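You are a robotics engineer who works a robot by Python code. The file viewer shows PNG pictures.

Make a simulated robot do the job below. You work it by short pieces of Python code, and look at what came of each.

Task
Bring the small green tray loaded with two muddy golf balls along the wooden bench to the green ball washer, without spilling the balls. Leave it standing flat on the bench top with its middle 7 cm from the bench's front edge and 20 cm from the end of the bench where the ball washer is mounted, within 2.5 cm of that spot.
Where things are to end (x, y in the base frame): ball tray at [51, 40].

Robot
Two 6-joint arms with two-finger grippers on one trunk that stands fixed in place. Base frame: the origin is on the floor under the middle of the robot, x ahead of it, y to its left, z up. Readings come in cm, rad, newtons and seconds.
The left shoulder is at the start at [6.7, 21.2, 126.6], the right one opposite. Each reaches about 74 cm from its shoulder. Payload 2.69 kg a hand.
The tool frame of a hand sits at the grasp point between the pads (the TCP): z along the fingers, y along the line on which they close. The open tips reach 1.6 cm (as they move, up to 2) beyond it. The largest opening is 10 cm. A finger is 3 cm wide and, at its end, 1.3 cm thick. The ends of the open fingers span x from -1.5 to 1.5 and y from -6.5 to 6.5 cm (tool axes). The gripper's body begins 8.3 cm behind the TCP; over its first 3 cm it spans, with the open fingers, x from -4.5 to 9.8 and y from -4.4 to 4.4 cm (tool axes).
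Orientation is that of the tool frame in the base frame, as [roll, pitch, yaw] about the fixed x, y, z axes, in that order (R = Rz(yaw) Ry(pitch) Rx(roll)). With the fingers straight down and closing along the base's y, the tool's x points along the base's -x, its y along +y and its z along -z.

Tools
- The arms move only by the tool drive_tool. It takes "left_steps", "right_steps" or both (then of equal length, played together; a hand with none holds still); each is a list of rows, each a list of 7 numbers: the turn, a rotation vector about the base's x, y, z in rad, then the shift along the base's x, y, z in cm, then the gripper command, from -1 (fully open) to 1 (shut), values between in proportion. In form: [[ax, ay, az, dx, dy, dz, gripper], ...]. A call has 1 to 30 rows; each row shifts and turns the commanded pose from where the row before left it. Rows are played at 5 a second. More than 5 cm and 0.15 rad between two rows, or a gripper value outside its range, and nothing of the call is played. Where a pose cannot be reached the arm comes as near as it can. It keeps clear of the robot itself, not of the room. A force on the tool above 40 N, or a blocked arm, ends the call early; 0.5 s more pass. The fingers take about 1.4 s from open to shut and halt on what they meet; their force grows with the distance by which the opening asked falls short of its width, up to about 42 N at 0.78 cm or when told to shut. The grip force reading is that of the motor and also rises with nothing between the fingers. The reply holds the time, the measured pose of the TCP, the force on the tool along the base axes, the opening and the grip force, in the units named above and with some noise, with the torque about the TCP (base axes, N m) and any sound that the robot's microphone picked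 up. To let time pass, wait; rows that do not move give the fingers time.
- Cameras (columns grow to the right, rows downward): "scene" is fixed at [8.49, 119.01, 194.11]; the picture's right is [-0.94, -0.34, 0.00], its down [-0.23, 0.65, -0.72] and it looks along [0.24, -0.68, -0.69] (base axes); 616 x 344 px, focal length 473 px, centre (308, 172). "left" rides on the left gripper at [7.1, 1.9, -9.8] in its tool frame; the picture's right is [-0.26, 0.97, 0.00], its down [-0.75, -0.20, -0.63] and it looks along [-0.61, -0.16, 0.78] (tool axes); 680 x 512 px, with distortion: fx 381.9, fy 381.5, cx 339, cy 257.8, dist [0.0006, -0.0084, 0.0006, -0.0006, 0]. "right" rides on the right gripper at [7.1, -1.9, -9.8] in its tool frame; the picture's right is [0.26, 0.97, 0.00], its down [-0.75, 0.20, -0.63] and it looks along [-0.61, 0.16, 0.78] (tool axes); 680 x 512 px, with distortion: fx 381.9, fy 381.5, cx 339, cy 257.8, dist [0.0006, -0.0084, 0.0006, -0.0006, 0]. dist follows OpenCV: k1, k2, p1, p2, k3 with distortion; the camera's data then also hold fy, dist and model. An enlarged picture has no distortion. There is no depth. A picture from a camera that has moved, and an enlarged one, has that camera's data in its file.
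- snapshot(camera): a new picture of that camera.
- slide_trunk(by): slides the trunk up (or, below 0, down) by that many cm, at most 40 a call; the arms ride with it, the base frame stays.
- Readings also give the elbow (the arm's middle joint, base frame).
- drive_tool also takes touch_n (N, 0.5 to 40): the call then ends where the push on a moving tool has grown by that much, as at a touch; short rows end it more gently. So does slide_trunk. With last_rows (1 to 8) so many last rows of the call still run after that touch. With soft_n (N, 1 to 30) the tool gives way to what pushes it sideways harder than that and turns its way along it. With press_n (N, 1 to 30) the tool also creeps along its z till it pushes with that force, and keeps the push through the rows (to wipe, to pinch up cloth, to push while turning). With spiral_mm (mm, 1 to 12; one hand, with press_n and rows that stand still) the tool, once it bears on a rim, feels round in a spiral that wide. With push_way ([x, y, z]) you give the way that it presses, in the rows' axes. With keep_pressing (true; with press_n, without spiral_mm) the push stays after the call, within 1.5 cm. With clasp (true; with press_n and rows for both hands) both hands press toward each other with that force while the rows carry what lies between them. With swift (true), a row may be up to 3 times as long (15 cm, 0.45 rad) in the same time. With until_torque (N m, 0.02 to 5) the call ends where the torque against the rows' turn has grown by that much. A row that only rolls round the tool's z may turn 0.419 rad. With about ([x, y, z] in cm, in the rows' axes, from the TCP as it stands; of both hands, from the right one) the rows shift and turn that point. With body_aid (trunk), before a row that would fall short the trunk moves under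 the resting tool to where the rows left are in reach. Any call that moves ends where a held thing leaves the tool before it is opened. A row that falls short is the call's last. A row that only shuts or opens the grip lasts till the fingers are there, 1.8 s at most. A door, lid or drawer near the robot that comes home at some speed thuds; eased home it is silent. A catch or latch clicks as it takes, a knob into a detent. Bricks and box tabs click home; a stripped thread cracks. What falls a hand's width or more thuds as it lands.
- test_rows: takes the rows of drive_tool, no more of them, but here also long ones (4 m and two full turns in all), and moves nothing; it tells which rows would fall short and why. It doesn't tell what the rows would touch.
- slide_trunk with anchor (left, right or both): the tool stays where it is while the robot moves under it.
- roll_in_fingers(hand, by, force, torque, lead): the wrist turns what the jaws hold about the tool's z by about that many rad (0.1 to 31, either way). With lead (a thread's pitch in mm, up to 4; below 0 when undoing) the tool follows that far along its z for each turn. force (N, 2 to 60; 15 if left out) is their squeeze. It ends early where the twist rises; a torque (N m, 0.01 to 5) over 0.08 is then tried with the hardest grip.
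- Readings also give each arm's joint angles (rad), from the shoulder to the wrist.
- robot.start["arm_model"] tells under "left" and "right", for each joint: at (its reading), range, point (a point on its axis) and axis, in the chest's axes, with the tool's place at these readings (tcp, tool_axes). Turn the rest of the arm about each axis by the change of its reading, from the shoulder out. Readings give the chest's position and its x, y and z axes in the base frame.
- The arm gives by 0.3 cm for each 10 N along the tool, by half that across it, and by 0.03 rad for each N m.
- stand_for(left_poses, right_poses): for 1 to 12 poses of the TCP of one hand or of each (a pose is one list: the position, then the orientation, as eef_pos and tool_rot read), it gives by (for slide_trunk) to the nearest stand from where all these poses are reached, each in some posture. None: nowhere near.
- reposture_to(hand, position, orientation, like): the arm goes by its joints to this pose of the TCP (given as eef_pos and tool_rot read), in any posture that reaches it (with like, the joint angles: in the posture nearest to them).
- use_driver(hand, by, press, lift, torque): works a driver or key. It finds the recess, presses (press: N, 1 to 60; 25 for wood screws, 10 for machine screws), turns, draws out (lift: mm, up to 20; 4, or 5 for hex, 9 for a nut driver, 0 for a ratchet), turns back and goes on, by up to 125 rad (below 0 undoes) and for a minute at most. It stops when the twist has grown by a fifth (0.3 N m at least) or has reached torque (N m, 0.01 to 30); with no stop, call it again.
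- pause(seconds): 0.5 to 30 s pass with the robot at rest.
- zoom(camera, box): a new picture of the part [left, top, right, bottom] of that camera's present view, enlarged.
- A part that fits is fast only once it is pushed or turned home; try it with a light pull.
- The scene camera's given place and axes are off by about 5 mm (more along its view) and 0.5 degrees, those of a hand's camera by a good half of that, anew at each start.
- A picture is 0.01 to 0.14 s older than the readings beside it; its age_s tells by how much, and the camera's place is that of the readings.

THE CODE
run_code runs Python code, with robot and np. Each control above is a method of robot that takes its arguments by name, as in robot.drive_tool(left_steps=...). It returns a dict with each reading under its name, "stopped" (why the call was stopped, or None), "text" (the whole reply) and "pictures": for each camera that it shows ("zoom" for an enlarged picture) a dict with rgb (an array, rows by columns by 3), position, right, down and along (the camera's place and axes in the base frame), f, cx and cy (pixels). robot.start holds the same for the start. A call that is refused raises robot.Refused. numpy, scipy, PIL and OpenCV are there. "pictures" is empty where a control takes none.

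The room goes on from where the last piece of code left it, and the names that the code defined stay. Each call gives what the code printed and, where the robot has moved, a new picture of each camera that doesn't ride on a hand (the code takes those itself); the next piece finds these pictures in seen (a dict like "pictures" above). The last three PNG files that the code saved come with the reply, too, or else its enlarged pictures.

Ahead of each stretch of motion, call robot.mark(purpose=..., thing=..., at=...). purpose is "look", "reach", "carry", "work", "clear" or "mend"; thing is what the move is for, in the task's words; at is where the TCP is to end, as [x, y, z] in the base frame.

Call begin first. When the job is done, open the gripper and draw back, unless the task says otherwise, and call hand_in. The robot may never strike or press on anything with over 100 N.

Request:
begin()

```text
The code runs in /workdir/runs/start0.
clock: 0.0
left_eef_pos: [23.4, 69.82, 107.02]
left_tool_rot: [-3.141, 0.001, 3.141]
left_force: [-1.6, 0.3, -0.4]
left_ft_torque: [-0.03, 0.0, 0.04]
left_gripper_width: 10.0
left_grip_force: 0.1
left_joint angles: [-0.182, 1.676, 0.0, 1.044, 1.754, -1.477, -0.579]
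left_elbow: [8.43, 50.0, 128.9]
right_eef_pos: [52.59, 1.32, 127.93]
right_tool_rot: [3.142, 0.001, -3.141]
right_force: [-0.2, 0.0, -0.1]
right_ft_torque: [-0.02, -0.01, -0.03]
right_gripper_width: 9.99
right_grip_force: 0.0
right_joint angles: [1.986, 0.11, 0.0, 0.12, -2.73, 2.011, -2.772]
right_elbow: [33.47, -11.02, 140.69]
trunk travel left (down, up): [-82.3, 11.7]
chest position: [0.04, 0.11, 126.51]
chest axes: [[1.0, 0.0, -0.0001], [0.0, 1.0, -0.0003], [0.0001, 0.0003, 1.0]]
at 0 s; pictures: scene
```

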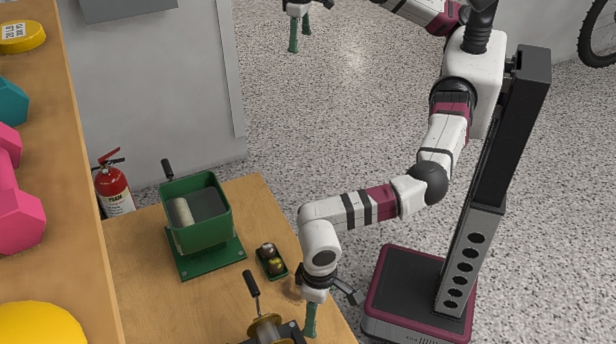

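```python
from PIL import Image
print(robot.start.keys())
print(robot.start['text'])
def save(p,name,scale=1):
    im=Image.fromarray(np.asarray(p['rgb']).astype('uint8'))
    if scale!=1: im=im.resize((int(im.width*scale),int(im.height*scale)),Image.LANCZOS)
    im.save(name)
def info(p): return {k:v for k,v in p.items() if k!='rgb'}
s=robot.snapshot(camera='scene')['pictures']['scene']; print(info(s))
l=robot.snapshot(camera='left')['pictures']['left']; print(info(l))
r=robot.snapshot(camera='right')['pictures']['right']; print(info(r))
save(s,'s.png',2);save(l,'l.png',1.5);save(r,'r.png',1.5)
S0,L0,R0=s,l,r
```

```text
dict_keys(['stopped', 'text', 'clock', 'left_eef_pos', 'left_tool_rot', 'left_force', 'left_ft_torque', 'left_gripper_width', 'left_grip_force', 'left_joint angles', 'left_elbow', 'right_eef_pos', 'right_tool_rot', 'right_force', 'right_ft_torque', 'right_gripper_width', 'right_grip_force', 'right_joint angles', 'right_elbow', 'trunk travel left (down, up)', 'chest position', 'chest axes', 'pictures', 'arm_model'])
clock: 0.0
left_eef_pos: [23.4, 69.82, 107.02]
left_tool_rot: [-3.141, 0.001, 3.141]
left_force: [-1.6, 0.3, -0.4]
left_ft_torque: [-0.03, 0.0, 0.04]
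left_gripper_width: 10.0
left_grip_force: 0.1
left_joint angles: [-0.182, 1.676, 0.0, 1.044, 1.754, -1.477, -0.579]
left_elbow: [8.43, 50.0, 128.9]
right_eef_pos: [52.59, 1.32, 127.93]
right_tool_rot: [3.142, 0.001, -3.141]
right_force: [-0.2, 0.0, -0.1]
right_ft_torque: [-0.02, -0.01, -0.03]
right_gripper_width: 9.99
right_grip_force: 0.0
right_joint angles: [1.986, 0.11, 0.0, 0.12, -2.73, 2.011, -2.772]
right_elbow: [33.47, -11.02, 140.69]
trunk travel left (down, up): [-82.3, 11.7]
chest position: [0.04, 0.11, 126.51]
chest axes: [[1.0, 0.0, -0.0001], [0.0, 1.0, -0.0003], [0.0001, 0.0003, 1.0]]
{'position': array([  8.49, 119.01, 194.11]), 'right': array([-0.9412, -0.3379,  0.    ]), 'down': array([-0.2331,  0.6493, -0.7239]), 'along': array([ 0.2446, -0.6814, -0.6899]), 'f': 472.6, 'cx': 308.0, 'cy': 172.0, 'age_s': 0.089}
{'position': array([ 16.3 ,  71.76, 116.72]), 'right': array([2.583e-01, 9.661e-01, 7.000e-04]), 'down': array([ 0.7504, -0.2011,  0.6296]), 'along': array([ 0.6084, -0.1621, -0.777 ]), 'f': 381.9, 'cx': 339.0, 'cy': 257.8, 'fy': 381.5, 'dist': array([ 0.0006, -0.0084,  0.0006, -0.0006,  0.    ]), 'model': 'radial', 'age_s': 0.037}
{'position': array([ 45.56,  -0.62, 137.85]), 'right': array([-2.568e-01,  9.665e-01,  7.000e-04]), 'down': array([0.7504, 0.1991, 0.6303]), 'along': array([ 0.6091,  0.1624, -0.7764]), 'f': 381.9, 'cx': 339.0, 'cy': 257.8, 'fy': 381.5, 'dist': array([ 0.0006, -0.0084,  0.0006, -0.0006,  0.    ]), 'model': 'radial', 'age_s': 0.019}
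at 0 s; pictures: s.png, l.png, r.png
```

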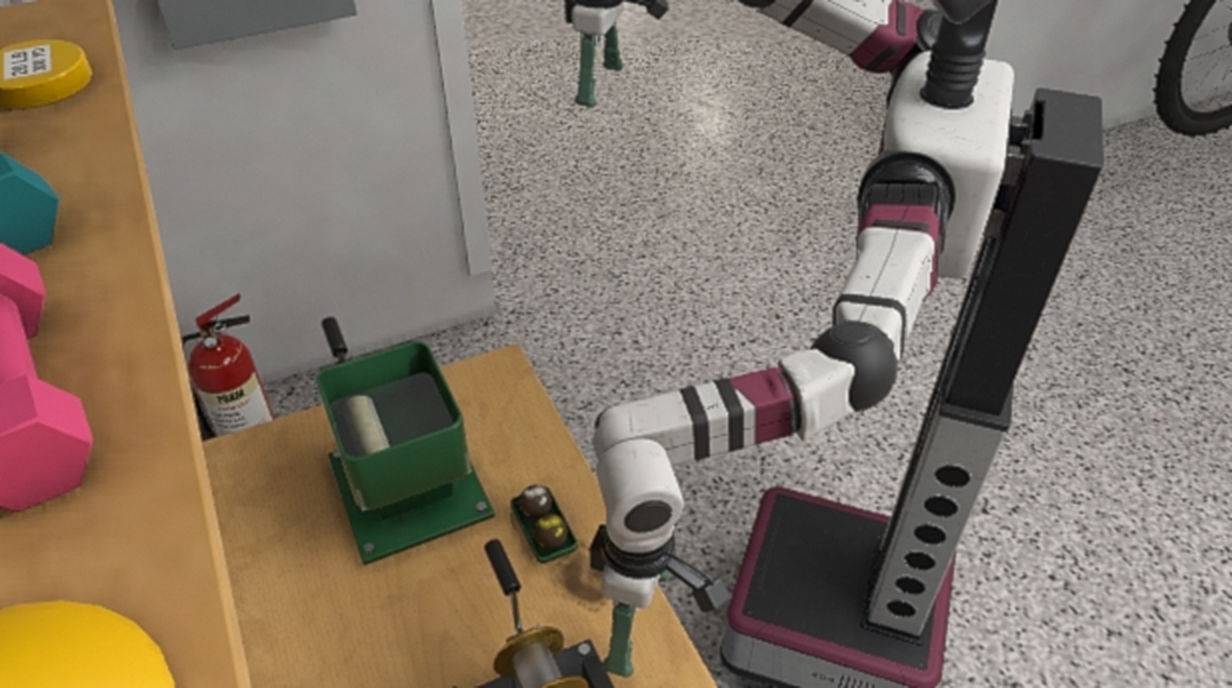

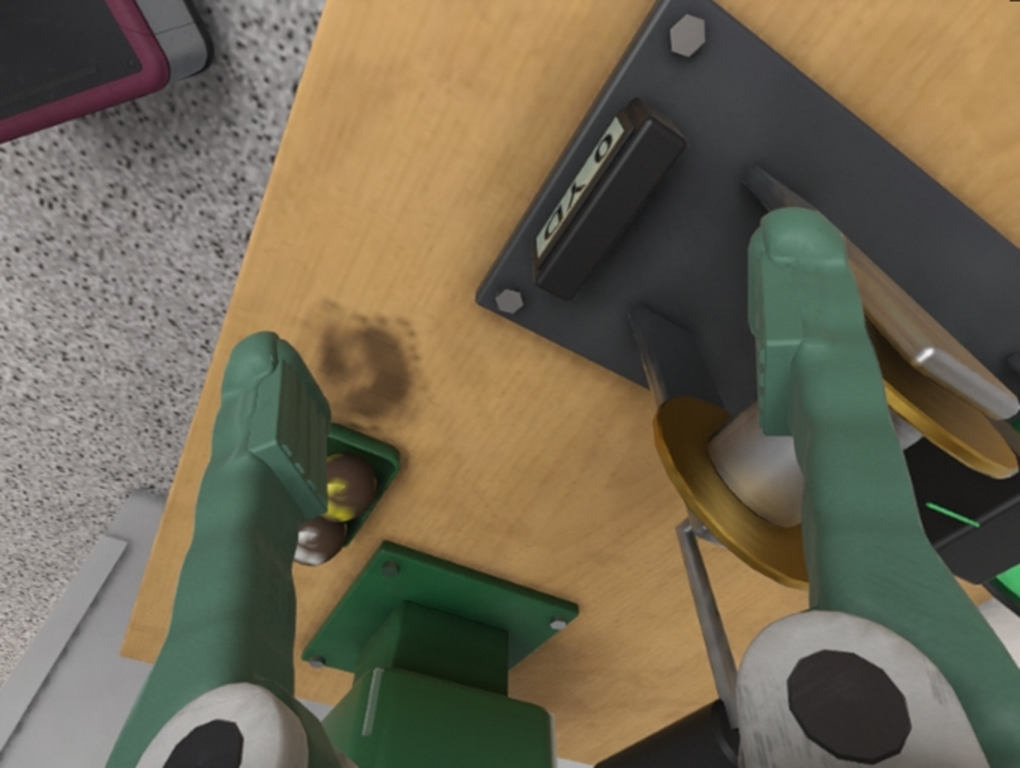

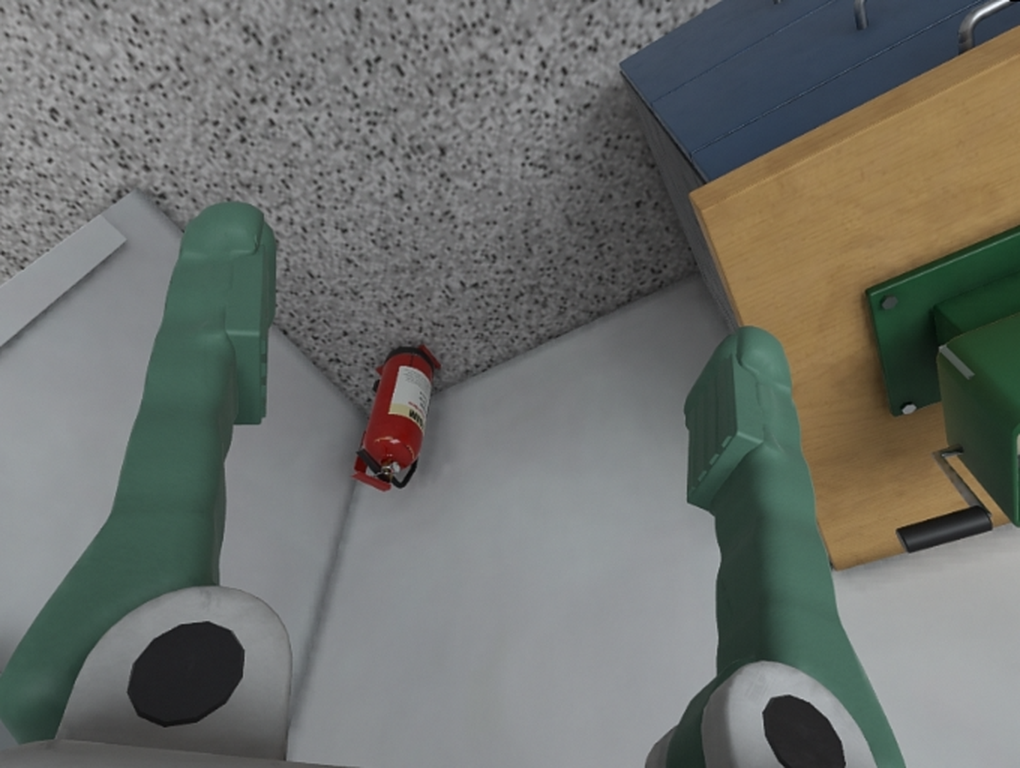

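```python
z1=robot.zoom(camera='scene',box=[230,225,320,295])['pictures']['zoom']; print(info(z1), z1['rgb'].shape)
z2=robot.zoom(camera='left',box=[170,260,300,390])['pictures']['zoom']; print(info(z2), z2['rgb'].shape)
z3=robot.zoom(camera='scene',box=[140,150,380,344])['pictures']['zoom']; print(info(z3), z3['rgb'].shape)
save(z1,'z1.png',2);save(z2,'z2.png',2);save(z3,'z3.png',2)
```

```text
{'position': array([  8.49, 119.01, 194.11]), 'right': array([-0.9412, -0.3379,  0.    ]), 'down': array([-0.2331,  0.6493, -0.7239]), 'along': array([ 0.2446, -0.6814, -0.6899]), 'f': 2322.3, 'cx': 470.2, 'cy': -260.5, 'age_s': 0.089} (344, 616, 3)
{'position': array([ 16.3 ,  71.76, 116.72]), 'right': array([2.583e-01, 9.661e-01, 7.000e-04]), 'down': array([ 0.7504, -0.2011,  0.6296]), 'along': array([ 0.6084, -0.1621, -0.777 ]), 'f': 1506.6, 'cx': 749.8, 'cy': -8.5, 'age_s': 0.037} (513, 680, 3)
{'position': array([  8.49, 119.01, 194.11]), 'right': array([-0.9412, -0.3379,  0.    ]), 'down': array([-0.2331,  0.6493, -0.7239]), 'along': array([ 0.2446, -0.6814, -0.6899]), 'f': 838.0, 'cx': 393.1, 'cy': 39.0, 'age_s': 0.089} (344, 616, 3)
at 0 s; pictures: z1.png, z2.png, z3.png
```

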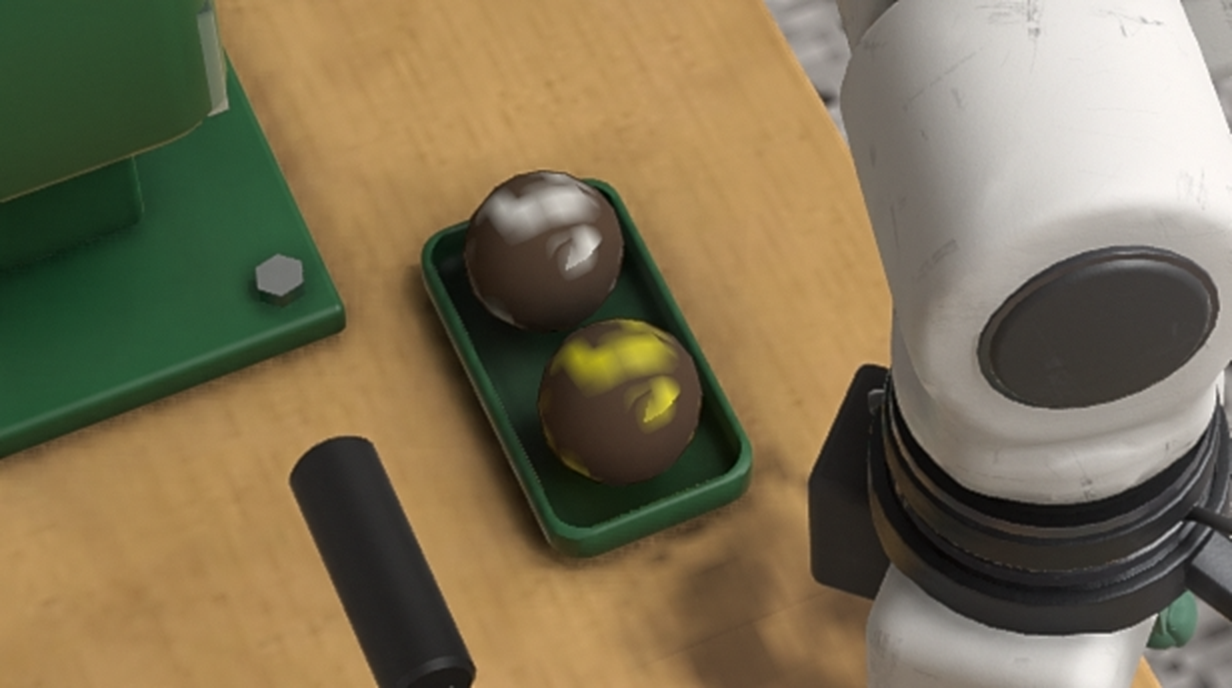

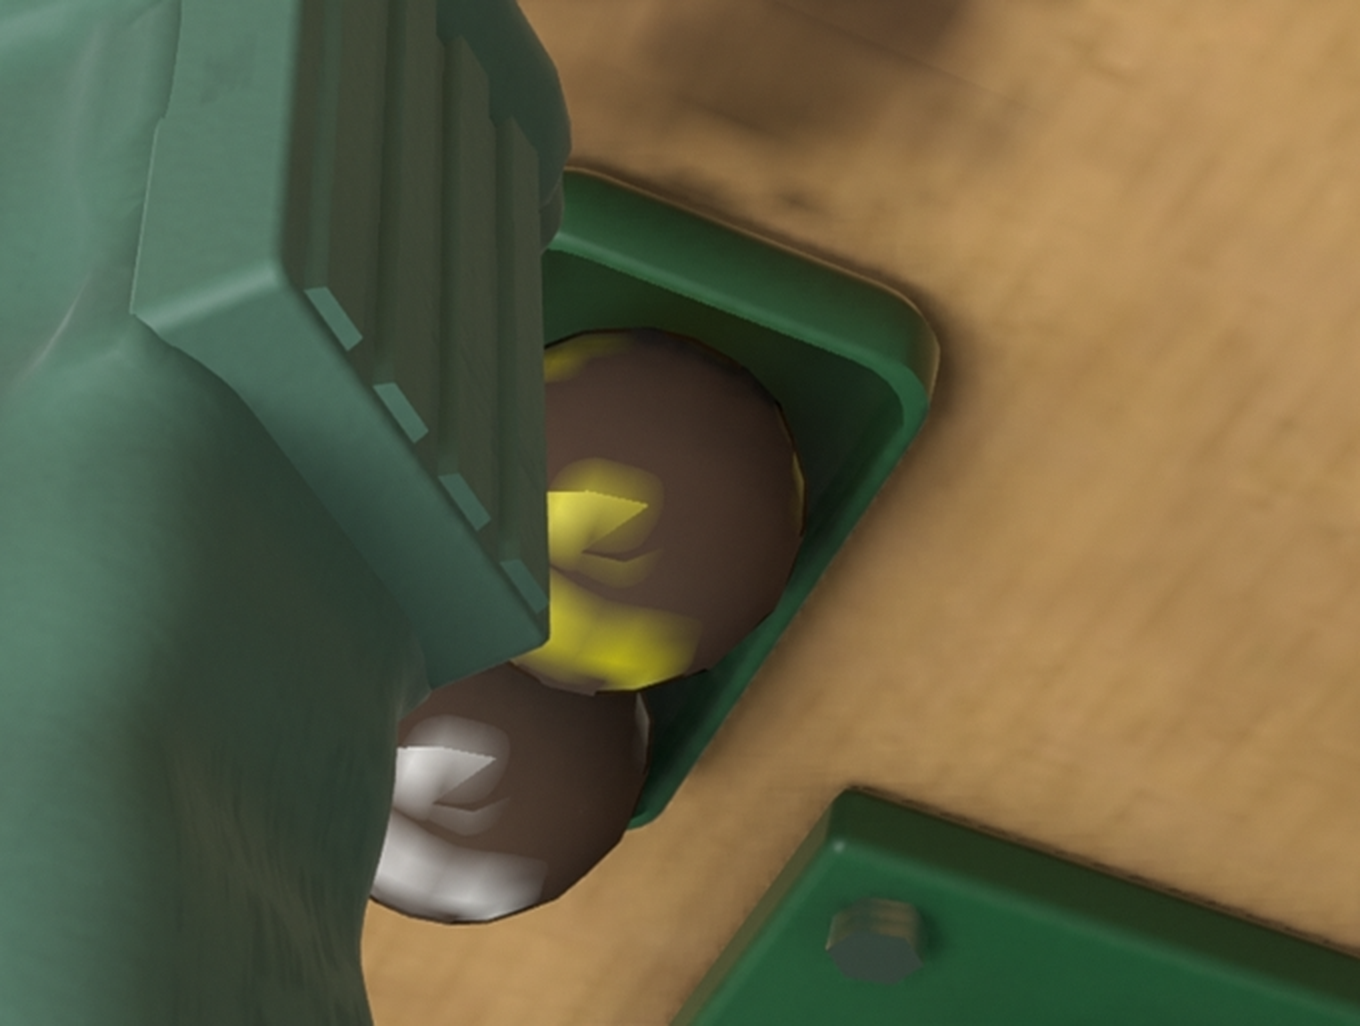

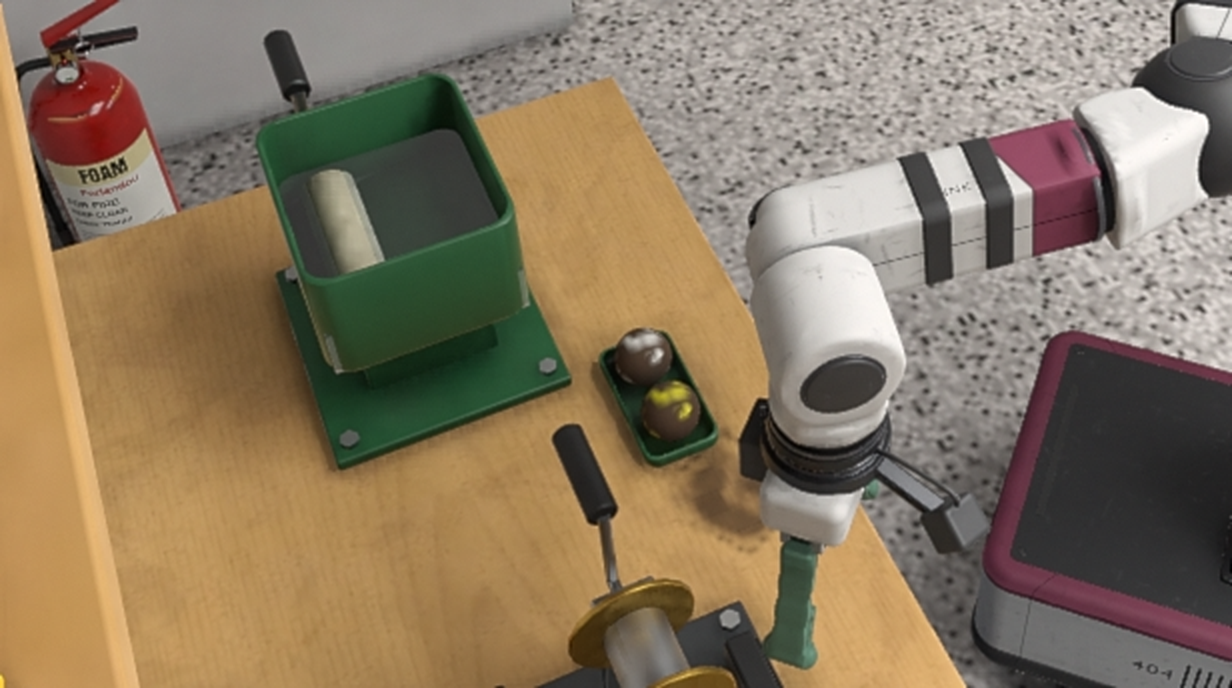

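```python
import cv2
def ray(p,u,v):
    fx=p['f']; fy=p.get('fy',fx)
    x=(u-p['cx'])/fx; y=(v-p['cy'])/fy
    if p.get('dist') is not None:
        K=np.array([[fx,0,p['cx']],[0,fy,p['cy']],[0,0,1.]])
        x,y=cv2.undistortPoints(np.array([[[u,v]]],float),K,np.array(p['dist'],float))[0,0]
    d=np.array(p['along'])+x*np.array(p['right'])+y*np.array(p['down'])
    return np.array(p['position'],float),d/np.linalg.norm(d)
def tri(*rays):
    A=np.zeros((3,3));b=np.zeros(3)
    for o,d in rays:
        M=np.eye(3)-np.outer(d,d);A+=M;b+=M@o
    X=np.linalg.solve(A,b)
    return X.round(2),[round(float(np.linalg.norm(np.cross(X-o,d))),2) for o,d in rays]
def onz(r,z):
    o,d=r; return (o+d*(z-o[2])/d[2]).round(2)
def proj(p,X):
    d=np.array(X,float)-p['position']; z=d@p['along']
    return np.array([p['cx']+p['f']*(d@p['right'])/z,p['cy']+p.get('fy',p['f'])*(d@p['down'])/z])
print('corner',tri(ray(z3,611/2,77/2),ray(L0,122/1.5,655/1.5),ray(R0,697/1.5,208/1.5)))
print('bolt',tri(ray(z1,279/2,273/2),ray(z2,875/2,950/2)))
print('plate corner',tri(ray(z1,341/2,308/2),ray(z2,838/2,848/2)))
print('plate corner bot',tri(ray(z1,345/2,328/2),ray(z2,848/2,788/2)))
print('yellow',tri(ray(z1,620/2,401/2),ray(z2,622/2,510/2)))
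print('white',tri(ray(z1,544/2,250/2),ray(z2,480/2,755/2)))
print('tray corner',tri(ray(z1,563/2,538/2),ray(z2,918/2,385/2)))
print('bolt2',tri(ray(z3,349/2,438/2),ray(L0,558/1.5,625/1.5)))
print('bolt reel',tri(ray(z3,730/2,618/2),ray(L0,509/1.5,301/1.5)))
print('bolt3',tri(ray(R0,888/1.5,303/1.5),ray(L0,317/1.5,662/1.5)))
```

```text
corner (array([60.45, 20.52, 89.31]), [0.29, 0.29, 0.46])
bolt (array([51.24, 53.05, 91.44]), [0.05, 0.05])
plate corner (array([49.34, 53.22, 90.99]), [0.08, 0.08])
plate corner bot (array([49.37, 53.15, 89.95]), [0.05, 0.05])
yellow (array([40.67, 54.26, 92.23]), [0.06, 0.06])
white (array([44.42, 50.53, 92.41]), [0.08, 0.08])
tray corner (array([40.88, 57.81, 90.82]), [0.07, 0.07])
bolt2 (array([61.76, 64.01, 91.85]), [0.09, 0.09])
bolt reel (array([30.75, 67.89, 91.52]), [0.11, 0.11])
bolt3 (array([63.15, 40.85, 91.47]), [0.07, 0.07])
at 0 s; pictures: none, as the robot has not moved
```

```python
for z in (89.5,90):
    print('z',z)
    print('corner',onz(ray(z3,611/2,77/2),z),onz(ray(L0,122/1.5,655/1.5),z),onz(ray(R0,697/1.5,208/1.5),z))
    print('front edge', onz(ray(z3,966/2,686/2),z), onz(ray(z1,766/2,0),z), onz(ray(L0,325/1.5,0),z), onz(ray(L0,230/1.5,300/1.5),z), onz(ray(R0,1019/1.5,48/1.5),z))
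    print('end edge', onz(ray(z3,55/2,252/2),z), onz(ray(R0,836/1.5,568/1.5),z))
for z in (91,91.3,91.6):
    print('rim z',z)
    for uv in [(423,262),(545,520),(590,540),(725,483),(748,445),(622,200),(440,232),(590,178)]:
        print(uv,onz(ray(z1,uv[0]/2,uv[1]/2),z))
    for uv in [(560,228),(890,360),(920,425),(660,812)]:
        print('L',uv,onz(ray(z2,uv[0]/2,uv[1]/2),z))
print('bottom')
for uv in [(590,556),(735,500)]: print(onz(ray(z1,uv[0]/2,uv[1]/2),90))
for uv in [(590,170),(890,288)]: print('L',onz(ray(z2,uv[0]/2,uv[1]/2),90))
z4=robot.zoom(camera='scene',box=[248,236,298,286])['pictures']['zoom']; print(info(z4))
save(z4,'z4.png',2.5)
```

```text
z 89.5
corner [60.55 20.92 89.5 ] [60.7 20.4 89.5] [59.96 20.18 89.5 ]
front edge [14.98 66.06 89.5 ] [42.92 38.17 89.5 ] [16.68 64.17 89.5 ] [27.81 53.01 89.5 ] [42.49 37.76 89.5 ]
end edge [94.77 55.21 89.5 ] [104.3   64.77  89.5 ]
z 90
corner [60.3  21.39 90.  ] [59.89 21.35 90.  ] [59.81 19.96 90.  ]
front edge [14.95 66.32 90.  ] [42.76 38.56 90.  ] [16.67 64.31 90.  ] [27.6  53.36 90.  ] [42.52 37.36 90.  ]
end edge [94.36 55.52 90.  ] [103.69  64.09  90.  ]
rim z 91
(423, 262) [47.88 51.16 91.  ]
(545, 520) [41.46 57.65 91.  ]
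(590, 540) [40.12 57.82 91.  ]
(725, 483) [37.47 55.01 91.  ]
(748, 445) [37.33 53.7  91.  ]
(622, 200) [43.57 47.37 91.  ]
(440, 232) [47.86 50.07 91.  ]
(590, 178) [44.7  46.96 91.  ]
L (560, 228) [37.16 54.77 91.  ]
L (890, 360) [40.24 57.67 91.  ]
L (920, 425) [41.42 57.58 91.  ]
L (660, 812) [47.94 51.04 91.  ]
rim z 91.3
(423, 262) [47.76 51.36 91.3 ]
(545, 520) [41.36 57.83 91.3 ]
(590, 540) [40.03 57.99 91.3 ]
(725, 483) [37.38 55.19 91.3 ]
(748, 445) [37.25 53.89 91.3 ]
(622, 200) [43.47 47.57 91.3 ]
(440, 232) [47.74 50.27 91.3 ]
(590, 178) [44.59 47.17 91.3 ]
L (560, 228) [36.92 54.96 91.3 ]
L (890, 360) [39.96 57.83 91.3 ]
L (920, 425) [41.13 57.75 91.3 ]
L (660, 812) [47.57 51.28 91.3 ]
rim z 91.6
(423, 262) [47.65 51.55 91.6 ]
(545, 520) [41.27 58.01 91.6 ]
(590, 540) [39.94 58.17 91.6 ]
(725, 483) [37.3  55.38 91.6 ]
(748, 445) [37.17 54.08 91.6 ]
(622, 200) [43.36 47.78 91.6 ]
(440, 232) [47.63 50.47 91.6 ]
(590, 178) [44.49 47.38 91.6 ]
L (560, 228) [36.67 55.16 91.6 ]
L (890, 360) [39.68 57.99 91.6 ]
L (920, 425) [40.83 57.91 91.6 ]
L (660, 812) [47.2  51.52 91.6 ]
bottom
[40.24 57.67 90.  ]
[37.3  54.79 90.  ]
L [37.19 54.88 90.  ]
L [39.97 57.61 90.  ]
{'position': array([  8.49, 119.01, 194.11]), 'right': array([-0.9412, -0.3379,  0.    ]), 'down': array([-0.2331,  0.6493, -0.7239]), 'along': array([ 0.2446, -0.6814, -0.6899]), 'f': 3251.3, 'cx': 548.8, 'cy': -440.3, 'age_s': 0.089}
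at 0 s; pictures: z4.png
```

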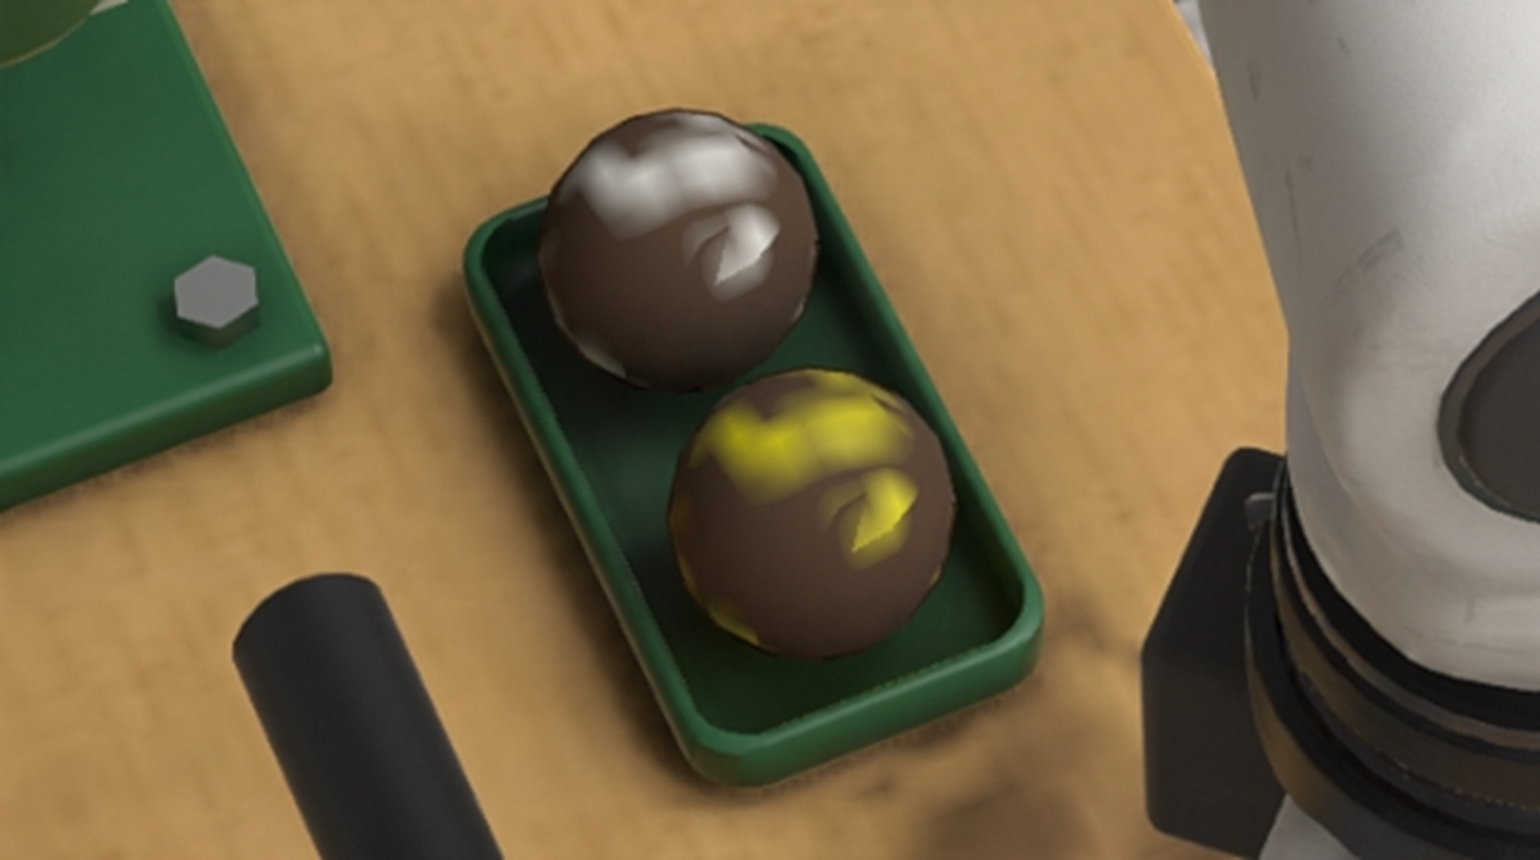

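```python
C=np.array([60.2,20.8]);U=np.array([-1,1])/2**.5;V=np.array([1,1])/2**.5
def uv(X): 
    X=np.array(X);return np.array([(X[:2]-C)@U,(X[:2]-C)@V,X[2]]).round(2)
def xy(u,v,z): return np.r_[C+u*U+v*V,z]
z5=robot.zoom(camera='left',box=[360,330,600,512])['pictures']['zoom']
z6=robot.zoom(camera='right',box=[500,140,680,400])['pictures']['zoom']
z7=robot.zoom(camera='scene',box=[200,255,340,344])['pictures']['zoom']
save(z5,'z5.png',1.5);save(z6,'z6.png',1.5);save(z7,'z7.png',2)
X,e=tri(ray(z3,603/2,518/2),ray(L0,738/1.5,728/1.5));print('crank elbow',X,e,uv(X))
X,e=tri(ray(z3,616/2,590/2),ray(L0,686/1.5,530/1.5));print('crank hub',X,e,uv(X))
X,e=tri(ray(z3,525/2,305/2),ray(L0,378/1.5,670/1.5));print('washer low corner',X,e,uv(X))
```

```text
crank elbow [ 35.91  73.59 109.91] [0.06, 0.06] [ 54.5   20.15 109.91]
crank hub [ 35.55  73.86 102.93] [0.24, 0.24] [ 54.95  20.09 102.93]
washer low corner [52.13 53.2  98.53] [0.18, 0.18] [28.62 17.2  98.53]
at 0 s; pictures: z5.png, z6.png, z7.png
```

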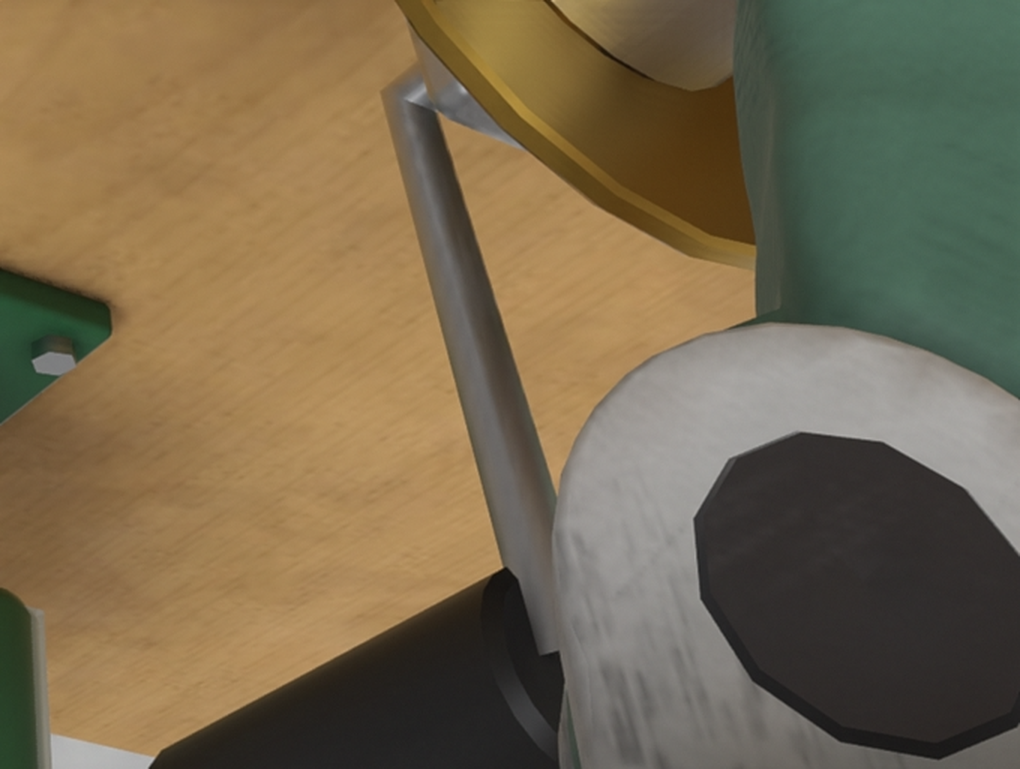

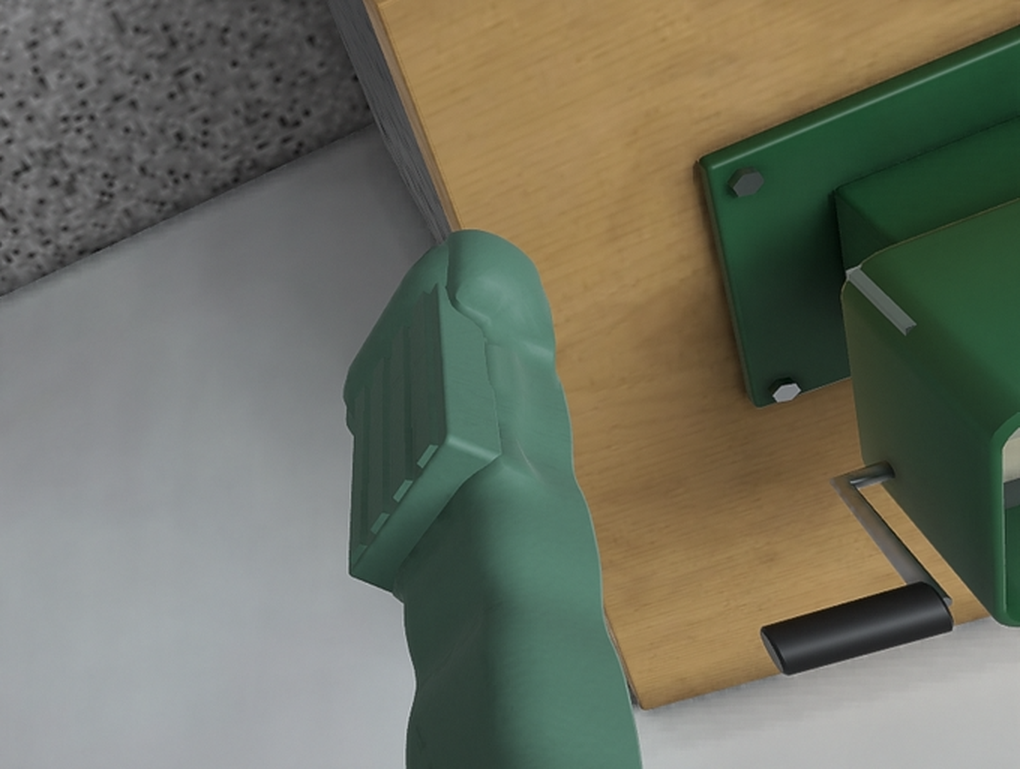

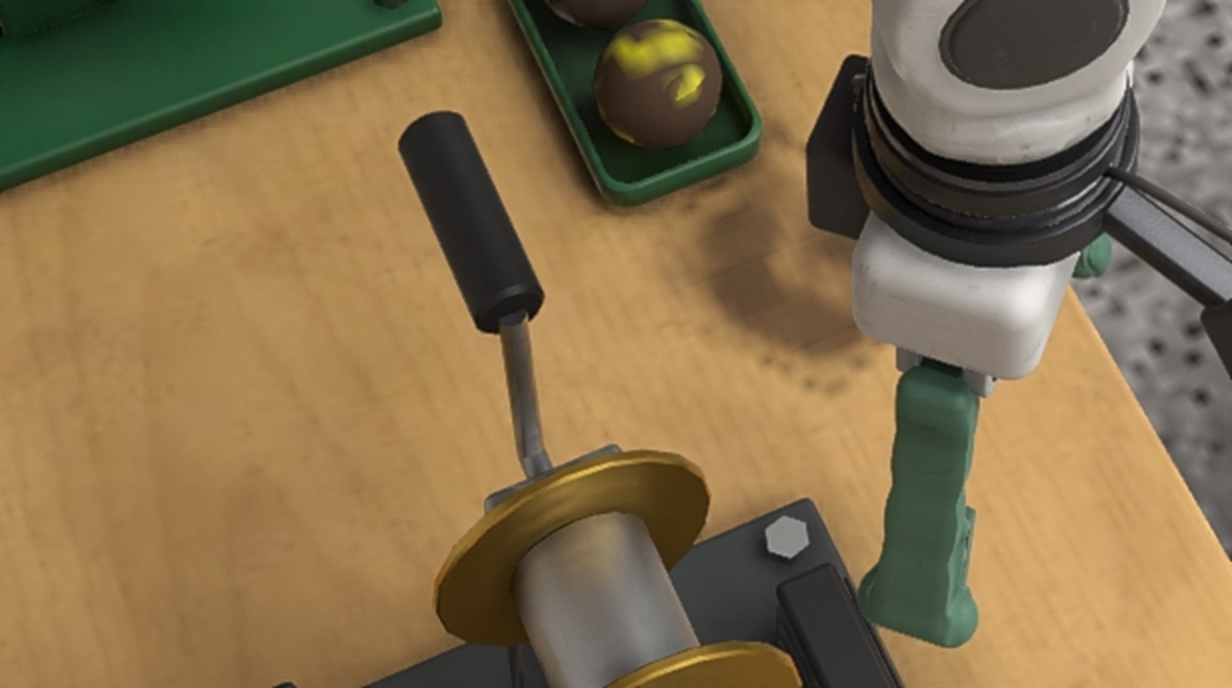

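```python
from scipy.spatial.transform import Rotation as Rot
za=robot.zoom(camera='left',box=[130,210,250,360])['pictures']['zoom']
zb=robot.zoom(camera='left',box=[470,130,600,300])['pictures']['zoom']
zc=robot.zoom(camera='scene',box=[270,0,340,60])['pictures']['zoom']
save(za,'za.png',1.5);save(zb,'zb.png',1.5);save(zc,'zc.png',2)
st=robot.start
P0=np.array(st['left_eef_pos']);Rm0=Rot.from_euler('xyz',st['left_tool_rot']).as_matrix()
def toolray(r,mirror=False):
    o=Rm0.T@(r[0]-P0);d=Rm0.T@r[1]
    if mirror:o=o*[1,-1,1];d=d*[1,-1,1]
    return o,d
for n,a,b in [('near top',(270,444),(765,342)),('far top',(325,515),(762,432)),('near bot',(277,340),(762,228)),('hub',(200,762),(848,705))]:
    print(n,tri(toolray(ray(L0,a[0]/1.5,a[1]/1.5),True),toolray(ray(L0,b[0]/1.5,b[1]/1.5))))
print(st['arm_model']['left'])
```

```text
near top (array([ 0.45,  4.8 , -1.45]), [0.0, 0.0])
far top (array([-1.97,  4.83, -1.33]), [0.04, 0.04])
near bot (array([0.36, 6.18, 2.85]), [0.03, 0.03])
hub (array([ 0.53,  3.61, -7.28]), [0.06, 0.06])
{'at': [-0.18186, 1.67621, 0.0, 1.04423, 1.75336, -1.47655, -0.57962], 'range': [[-1.15192, 2.96706], [-0.40143, 2.56563], [0.0, 0.0], [0.03491, 2.51327], [-2.86234, 2.86234], [-2.00713, 2.00713], [-3.00197, 3.00197]], 'point': [[6.98, 14.77, 0.01], [6.64, 21.18, 0.04], [6.34, 29.75, 0.98], [8.34, 49.91, 2.69], [13.17, 56.3, 2.47], [23.38, 69.79, 0.96], [23.37, 69.79, -4.54]], 'axis': [[0.0, -0.9553, -0.2958], [0.9835, 0.0535, -0.1727], [0.0, 0.0, 0.0], [-0.1774, 0.1008, -0.979], [-0.8327, -0.5455, 0.0947], [0.548, -0.8365, 0.0001], [0.0005, 0.0004, 1.0]], 'slides': [False, False, False, False, False, False, False], 'tcp': [23.37, 69.79, -19.54], 'tool_axes': [[-1.0, -0.0004, 0.0005], [-0.0004, 1.0, -0.0004], [-0.0005, -0.0004, -1.0]]}
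at 0 s; pictures: za.png, zb.png, zc.png
```

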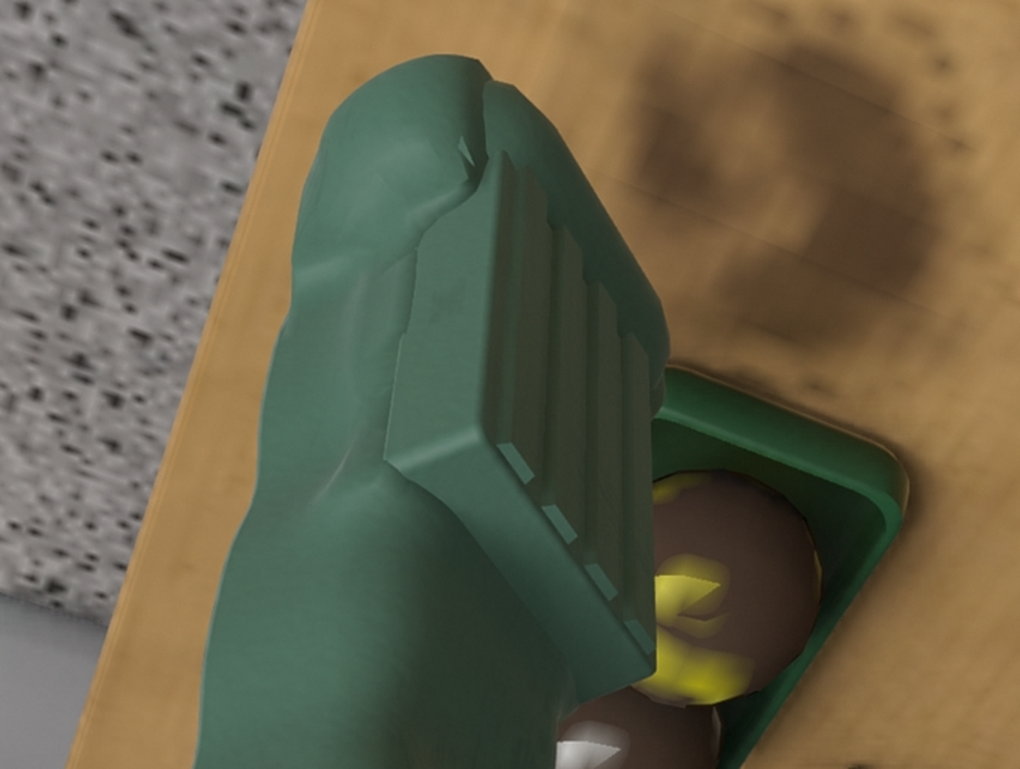

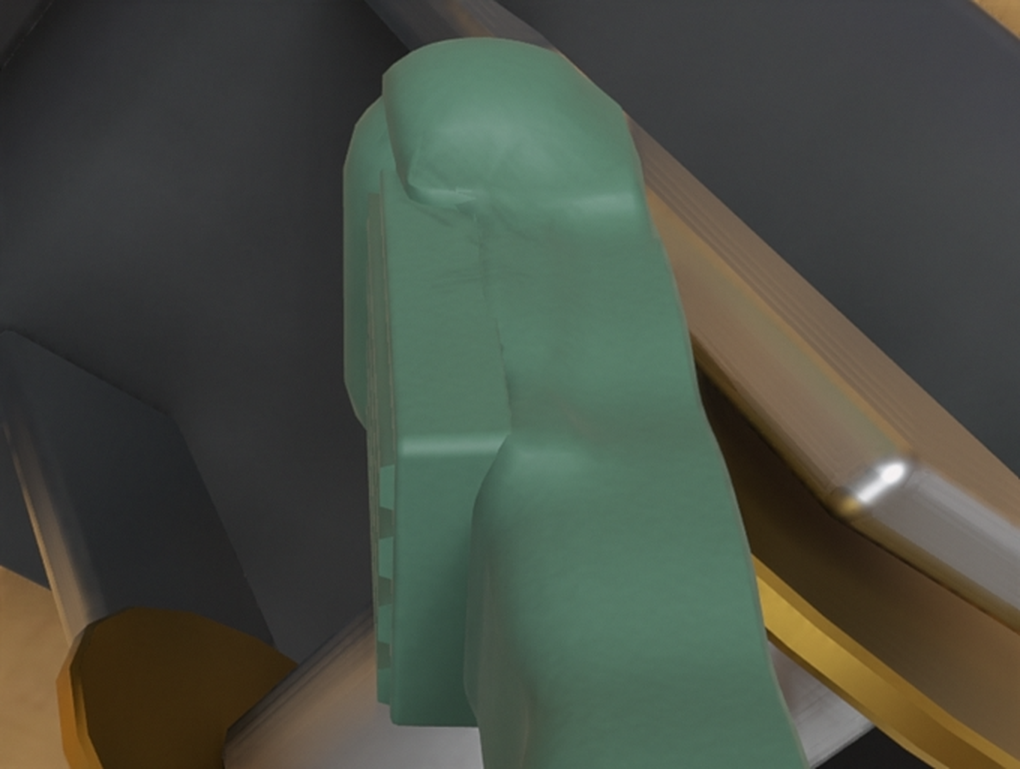

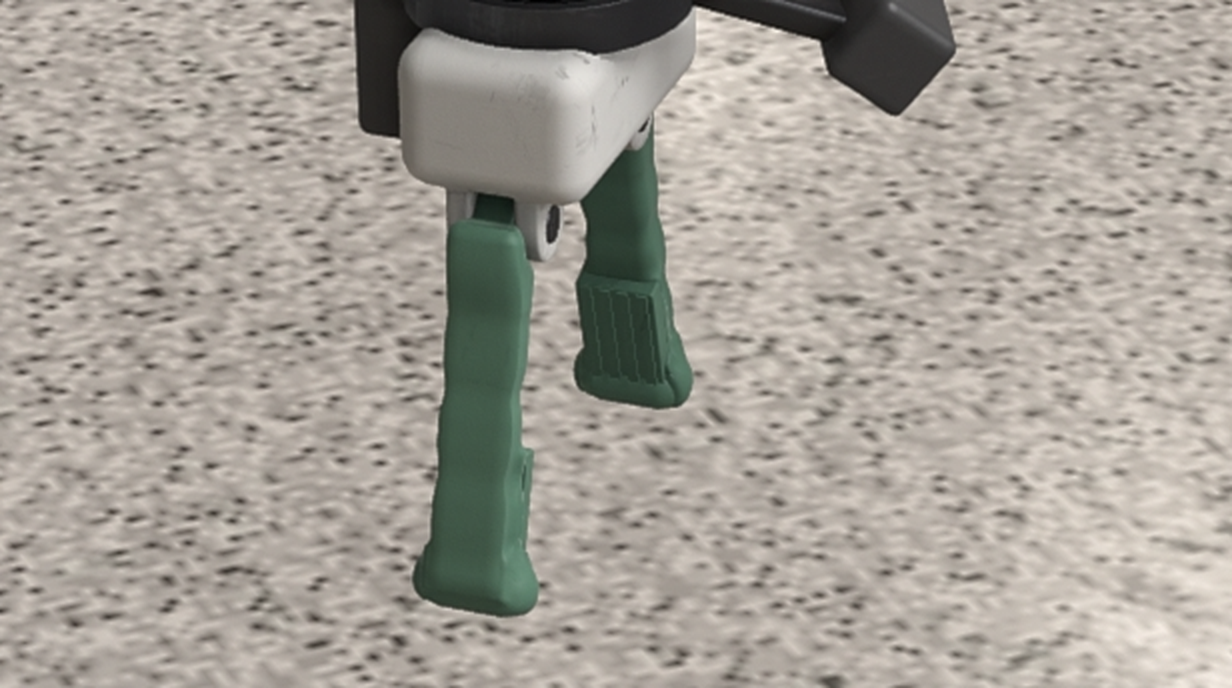

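```python
def onx(r,x):
    o,d=r;return (o+d*(x-o[0])/d[0]).round(2)
for x in (1.0,1.15):
  for n,p,a in [('a top',za,(482,432)),('a bot',za,(502,152)),('b top',zb,(400,445)),('b bot',zb,(385,172))]:
    print(x,n,onx(toolray(ray(p,a[0]/1.5,a[1]/1.5)),x))
  for n,p,a in [('a fartop',za,(654,668)),('b fartop',zb,(393,722))]:
    print(x,n,onx(toolray(ray(p,a[0]/1.5,a[1]/1.5)),-x))
# tray outline in bench axes
for z in (91.0,91.2):
  print(z)
  for a in [(466,275),(690,735),(760,762),(1015,655),(1040,592),(808,150),(500,212),(755,124)]:
    print(a,uv(onz(ray(z4,a[0]/2.5,a[1]/2.5),z)))
yaw=np.pi-np.pi/4
poses=[list(xy(*p))+[np.pi,0,yaw] for p in [(34.8,9.9,100),(34.8,9.9,92),(20,7,93.5),(20,7,92),(20,7,104)]]
print(robot.stand_for(left_poses=poses)['text'])
```

```text
1.0 a top [ 1.   -4.12 -2.1 ]
1.0 a bot [ 1.   -4.97  0.76]
1.0 b top [ 1.    4.59 -2.14]
1.0 b bot [1.   5.44 0.66]
1.0 a fartop [-1.   -4.07 -2.16]
1.0 b fartop [-1.    4.55 -2.24]
1.15 a top [ 1.15 -3.97 -2.29]
1.15 a bot [ 1.15 -4.8   0.5 ]
1.15 b top [ 1.15  4.52 -2.33]
1.15 b bot [1.15 5.35 0.4 ]
1.15 a fartop [-1.15 -4.18 -2.02]
1.15 b fartop [-1.15  4.59 -2.1 ]
91.0
(466, 275) [30.28 12.8  91.  ]
(690, 735) [39.6  12.76 91.  ]
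(760, 762) [40.48 12.   91.  ]
(1015, 655) [40.37  7.83 91.  ]
(1040, 592) [39.5   7.04 91.  ]
(808, 150) [30.3   7.04 91.  ]
(500, 212) [29.36 11.88 91.  ]
(755, 124) [29.47  7.6  91.  ]
91.2
(466, 275) [30.43 12.83 91.2 ]
(690, 735) [39.73 12.8  91.2 ]
(760, 762) [40.6  12.03 91.2 ]
(1015, 655) [40.5   7.88 91.2 ]
(1040, 592) [39.63  7.1  91.2 ]
(808, 150) [30.45  7.09 91.2 ]
(500, 212) [29.51 11.93 91.2 ]
(755, 124) [29.61  7.65 91.2 ]
by: 0.0
at 0 s; pictures: scene
```

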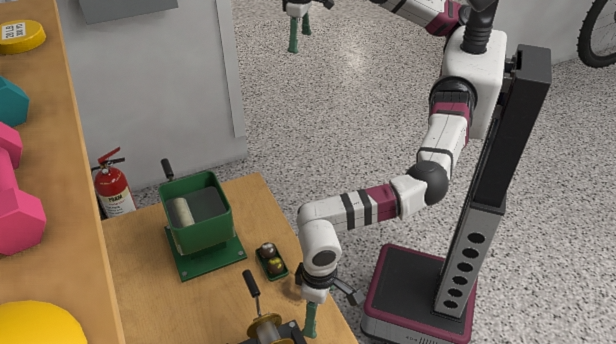

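```python
def ease(t): return t*t*(3-2*t)
def mj(t): return t**3*(10-15*t+6*t*t)
Rg=Rot.from_euler('xyz',[np.pi,0,yaw])
def rows_from(P,rv,g):
    P=np.array(P);rv=np.array(rv)
    return [list(map(float,np.r_[rv[i]-rv[i-1],P[i]-P[i-1],g[i]])) for i in range(1,len(P))]
pre=xy(34.93,9.92,98.5)
dR=(Rg*Rot.from_matrix(Rm0).inv()).as_rotvec()
n=14
s=ease(np.linspace(0,1,n+1))
ctrl=xy(40,6.5,107)
P=[(1-t)**2*P0+2*t*(1-t)*ctrl+t*t*pre for t in s]
rows=rows_from(P,[dR*t for t in s],[-1+0.4*min(1,i/8) for i in range(n+1)])
t=robot.test_rows(left_steps=rows+[[0,0,0,0,0,-6.5,-0.6],[0,0,0,0,0,1.5,0],[0,0,0,*(xy(20,7,0)-xy(34.93,9.92,0)),0],[0,0,0,0,0,-1.5,0],[0,0,0,0,0,10,0]])
print(t['text'])
print(np.array([uv(p) for p in P]))
```

```text
left hand would fall short: row 19 (row 19: joint 5 at its end (1 is at the shoulder); short by 3.8 cm and 0.0 rad; another posture of the arm reaches the last pose; with body_aid the robot looks for a place from which the rows are in reach)
[[ 60.68   8.64 107.02]
 [ 60.08   8.58 107.02]
 [ 58.44   8.42 106.99]
 [ 56.02   8.21 106.9 ]
 [ 53.1    8.01 106.68]
 [ 49.95   7.87 106.29]
 [ 46.82   7.82 105.69]
 [ 43.9    7.89 104.88]
 [ 41.34   8.09 103.88]
 [ 39.21   8.4  102.74]
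 [ 37.55   8.78 101.54]
 [ 36.34   9.19 100.39]
 [ 35.54   9.56  99.42]
 [ 35.08   9.82  98.75]
 [ 34.93   9.92  98.5 ]]
at 0 s; pictures: scene
```

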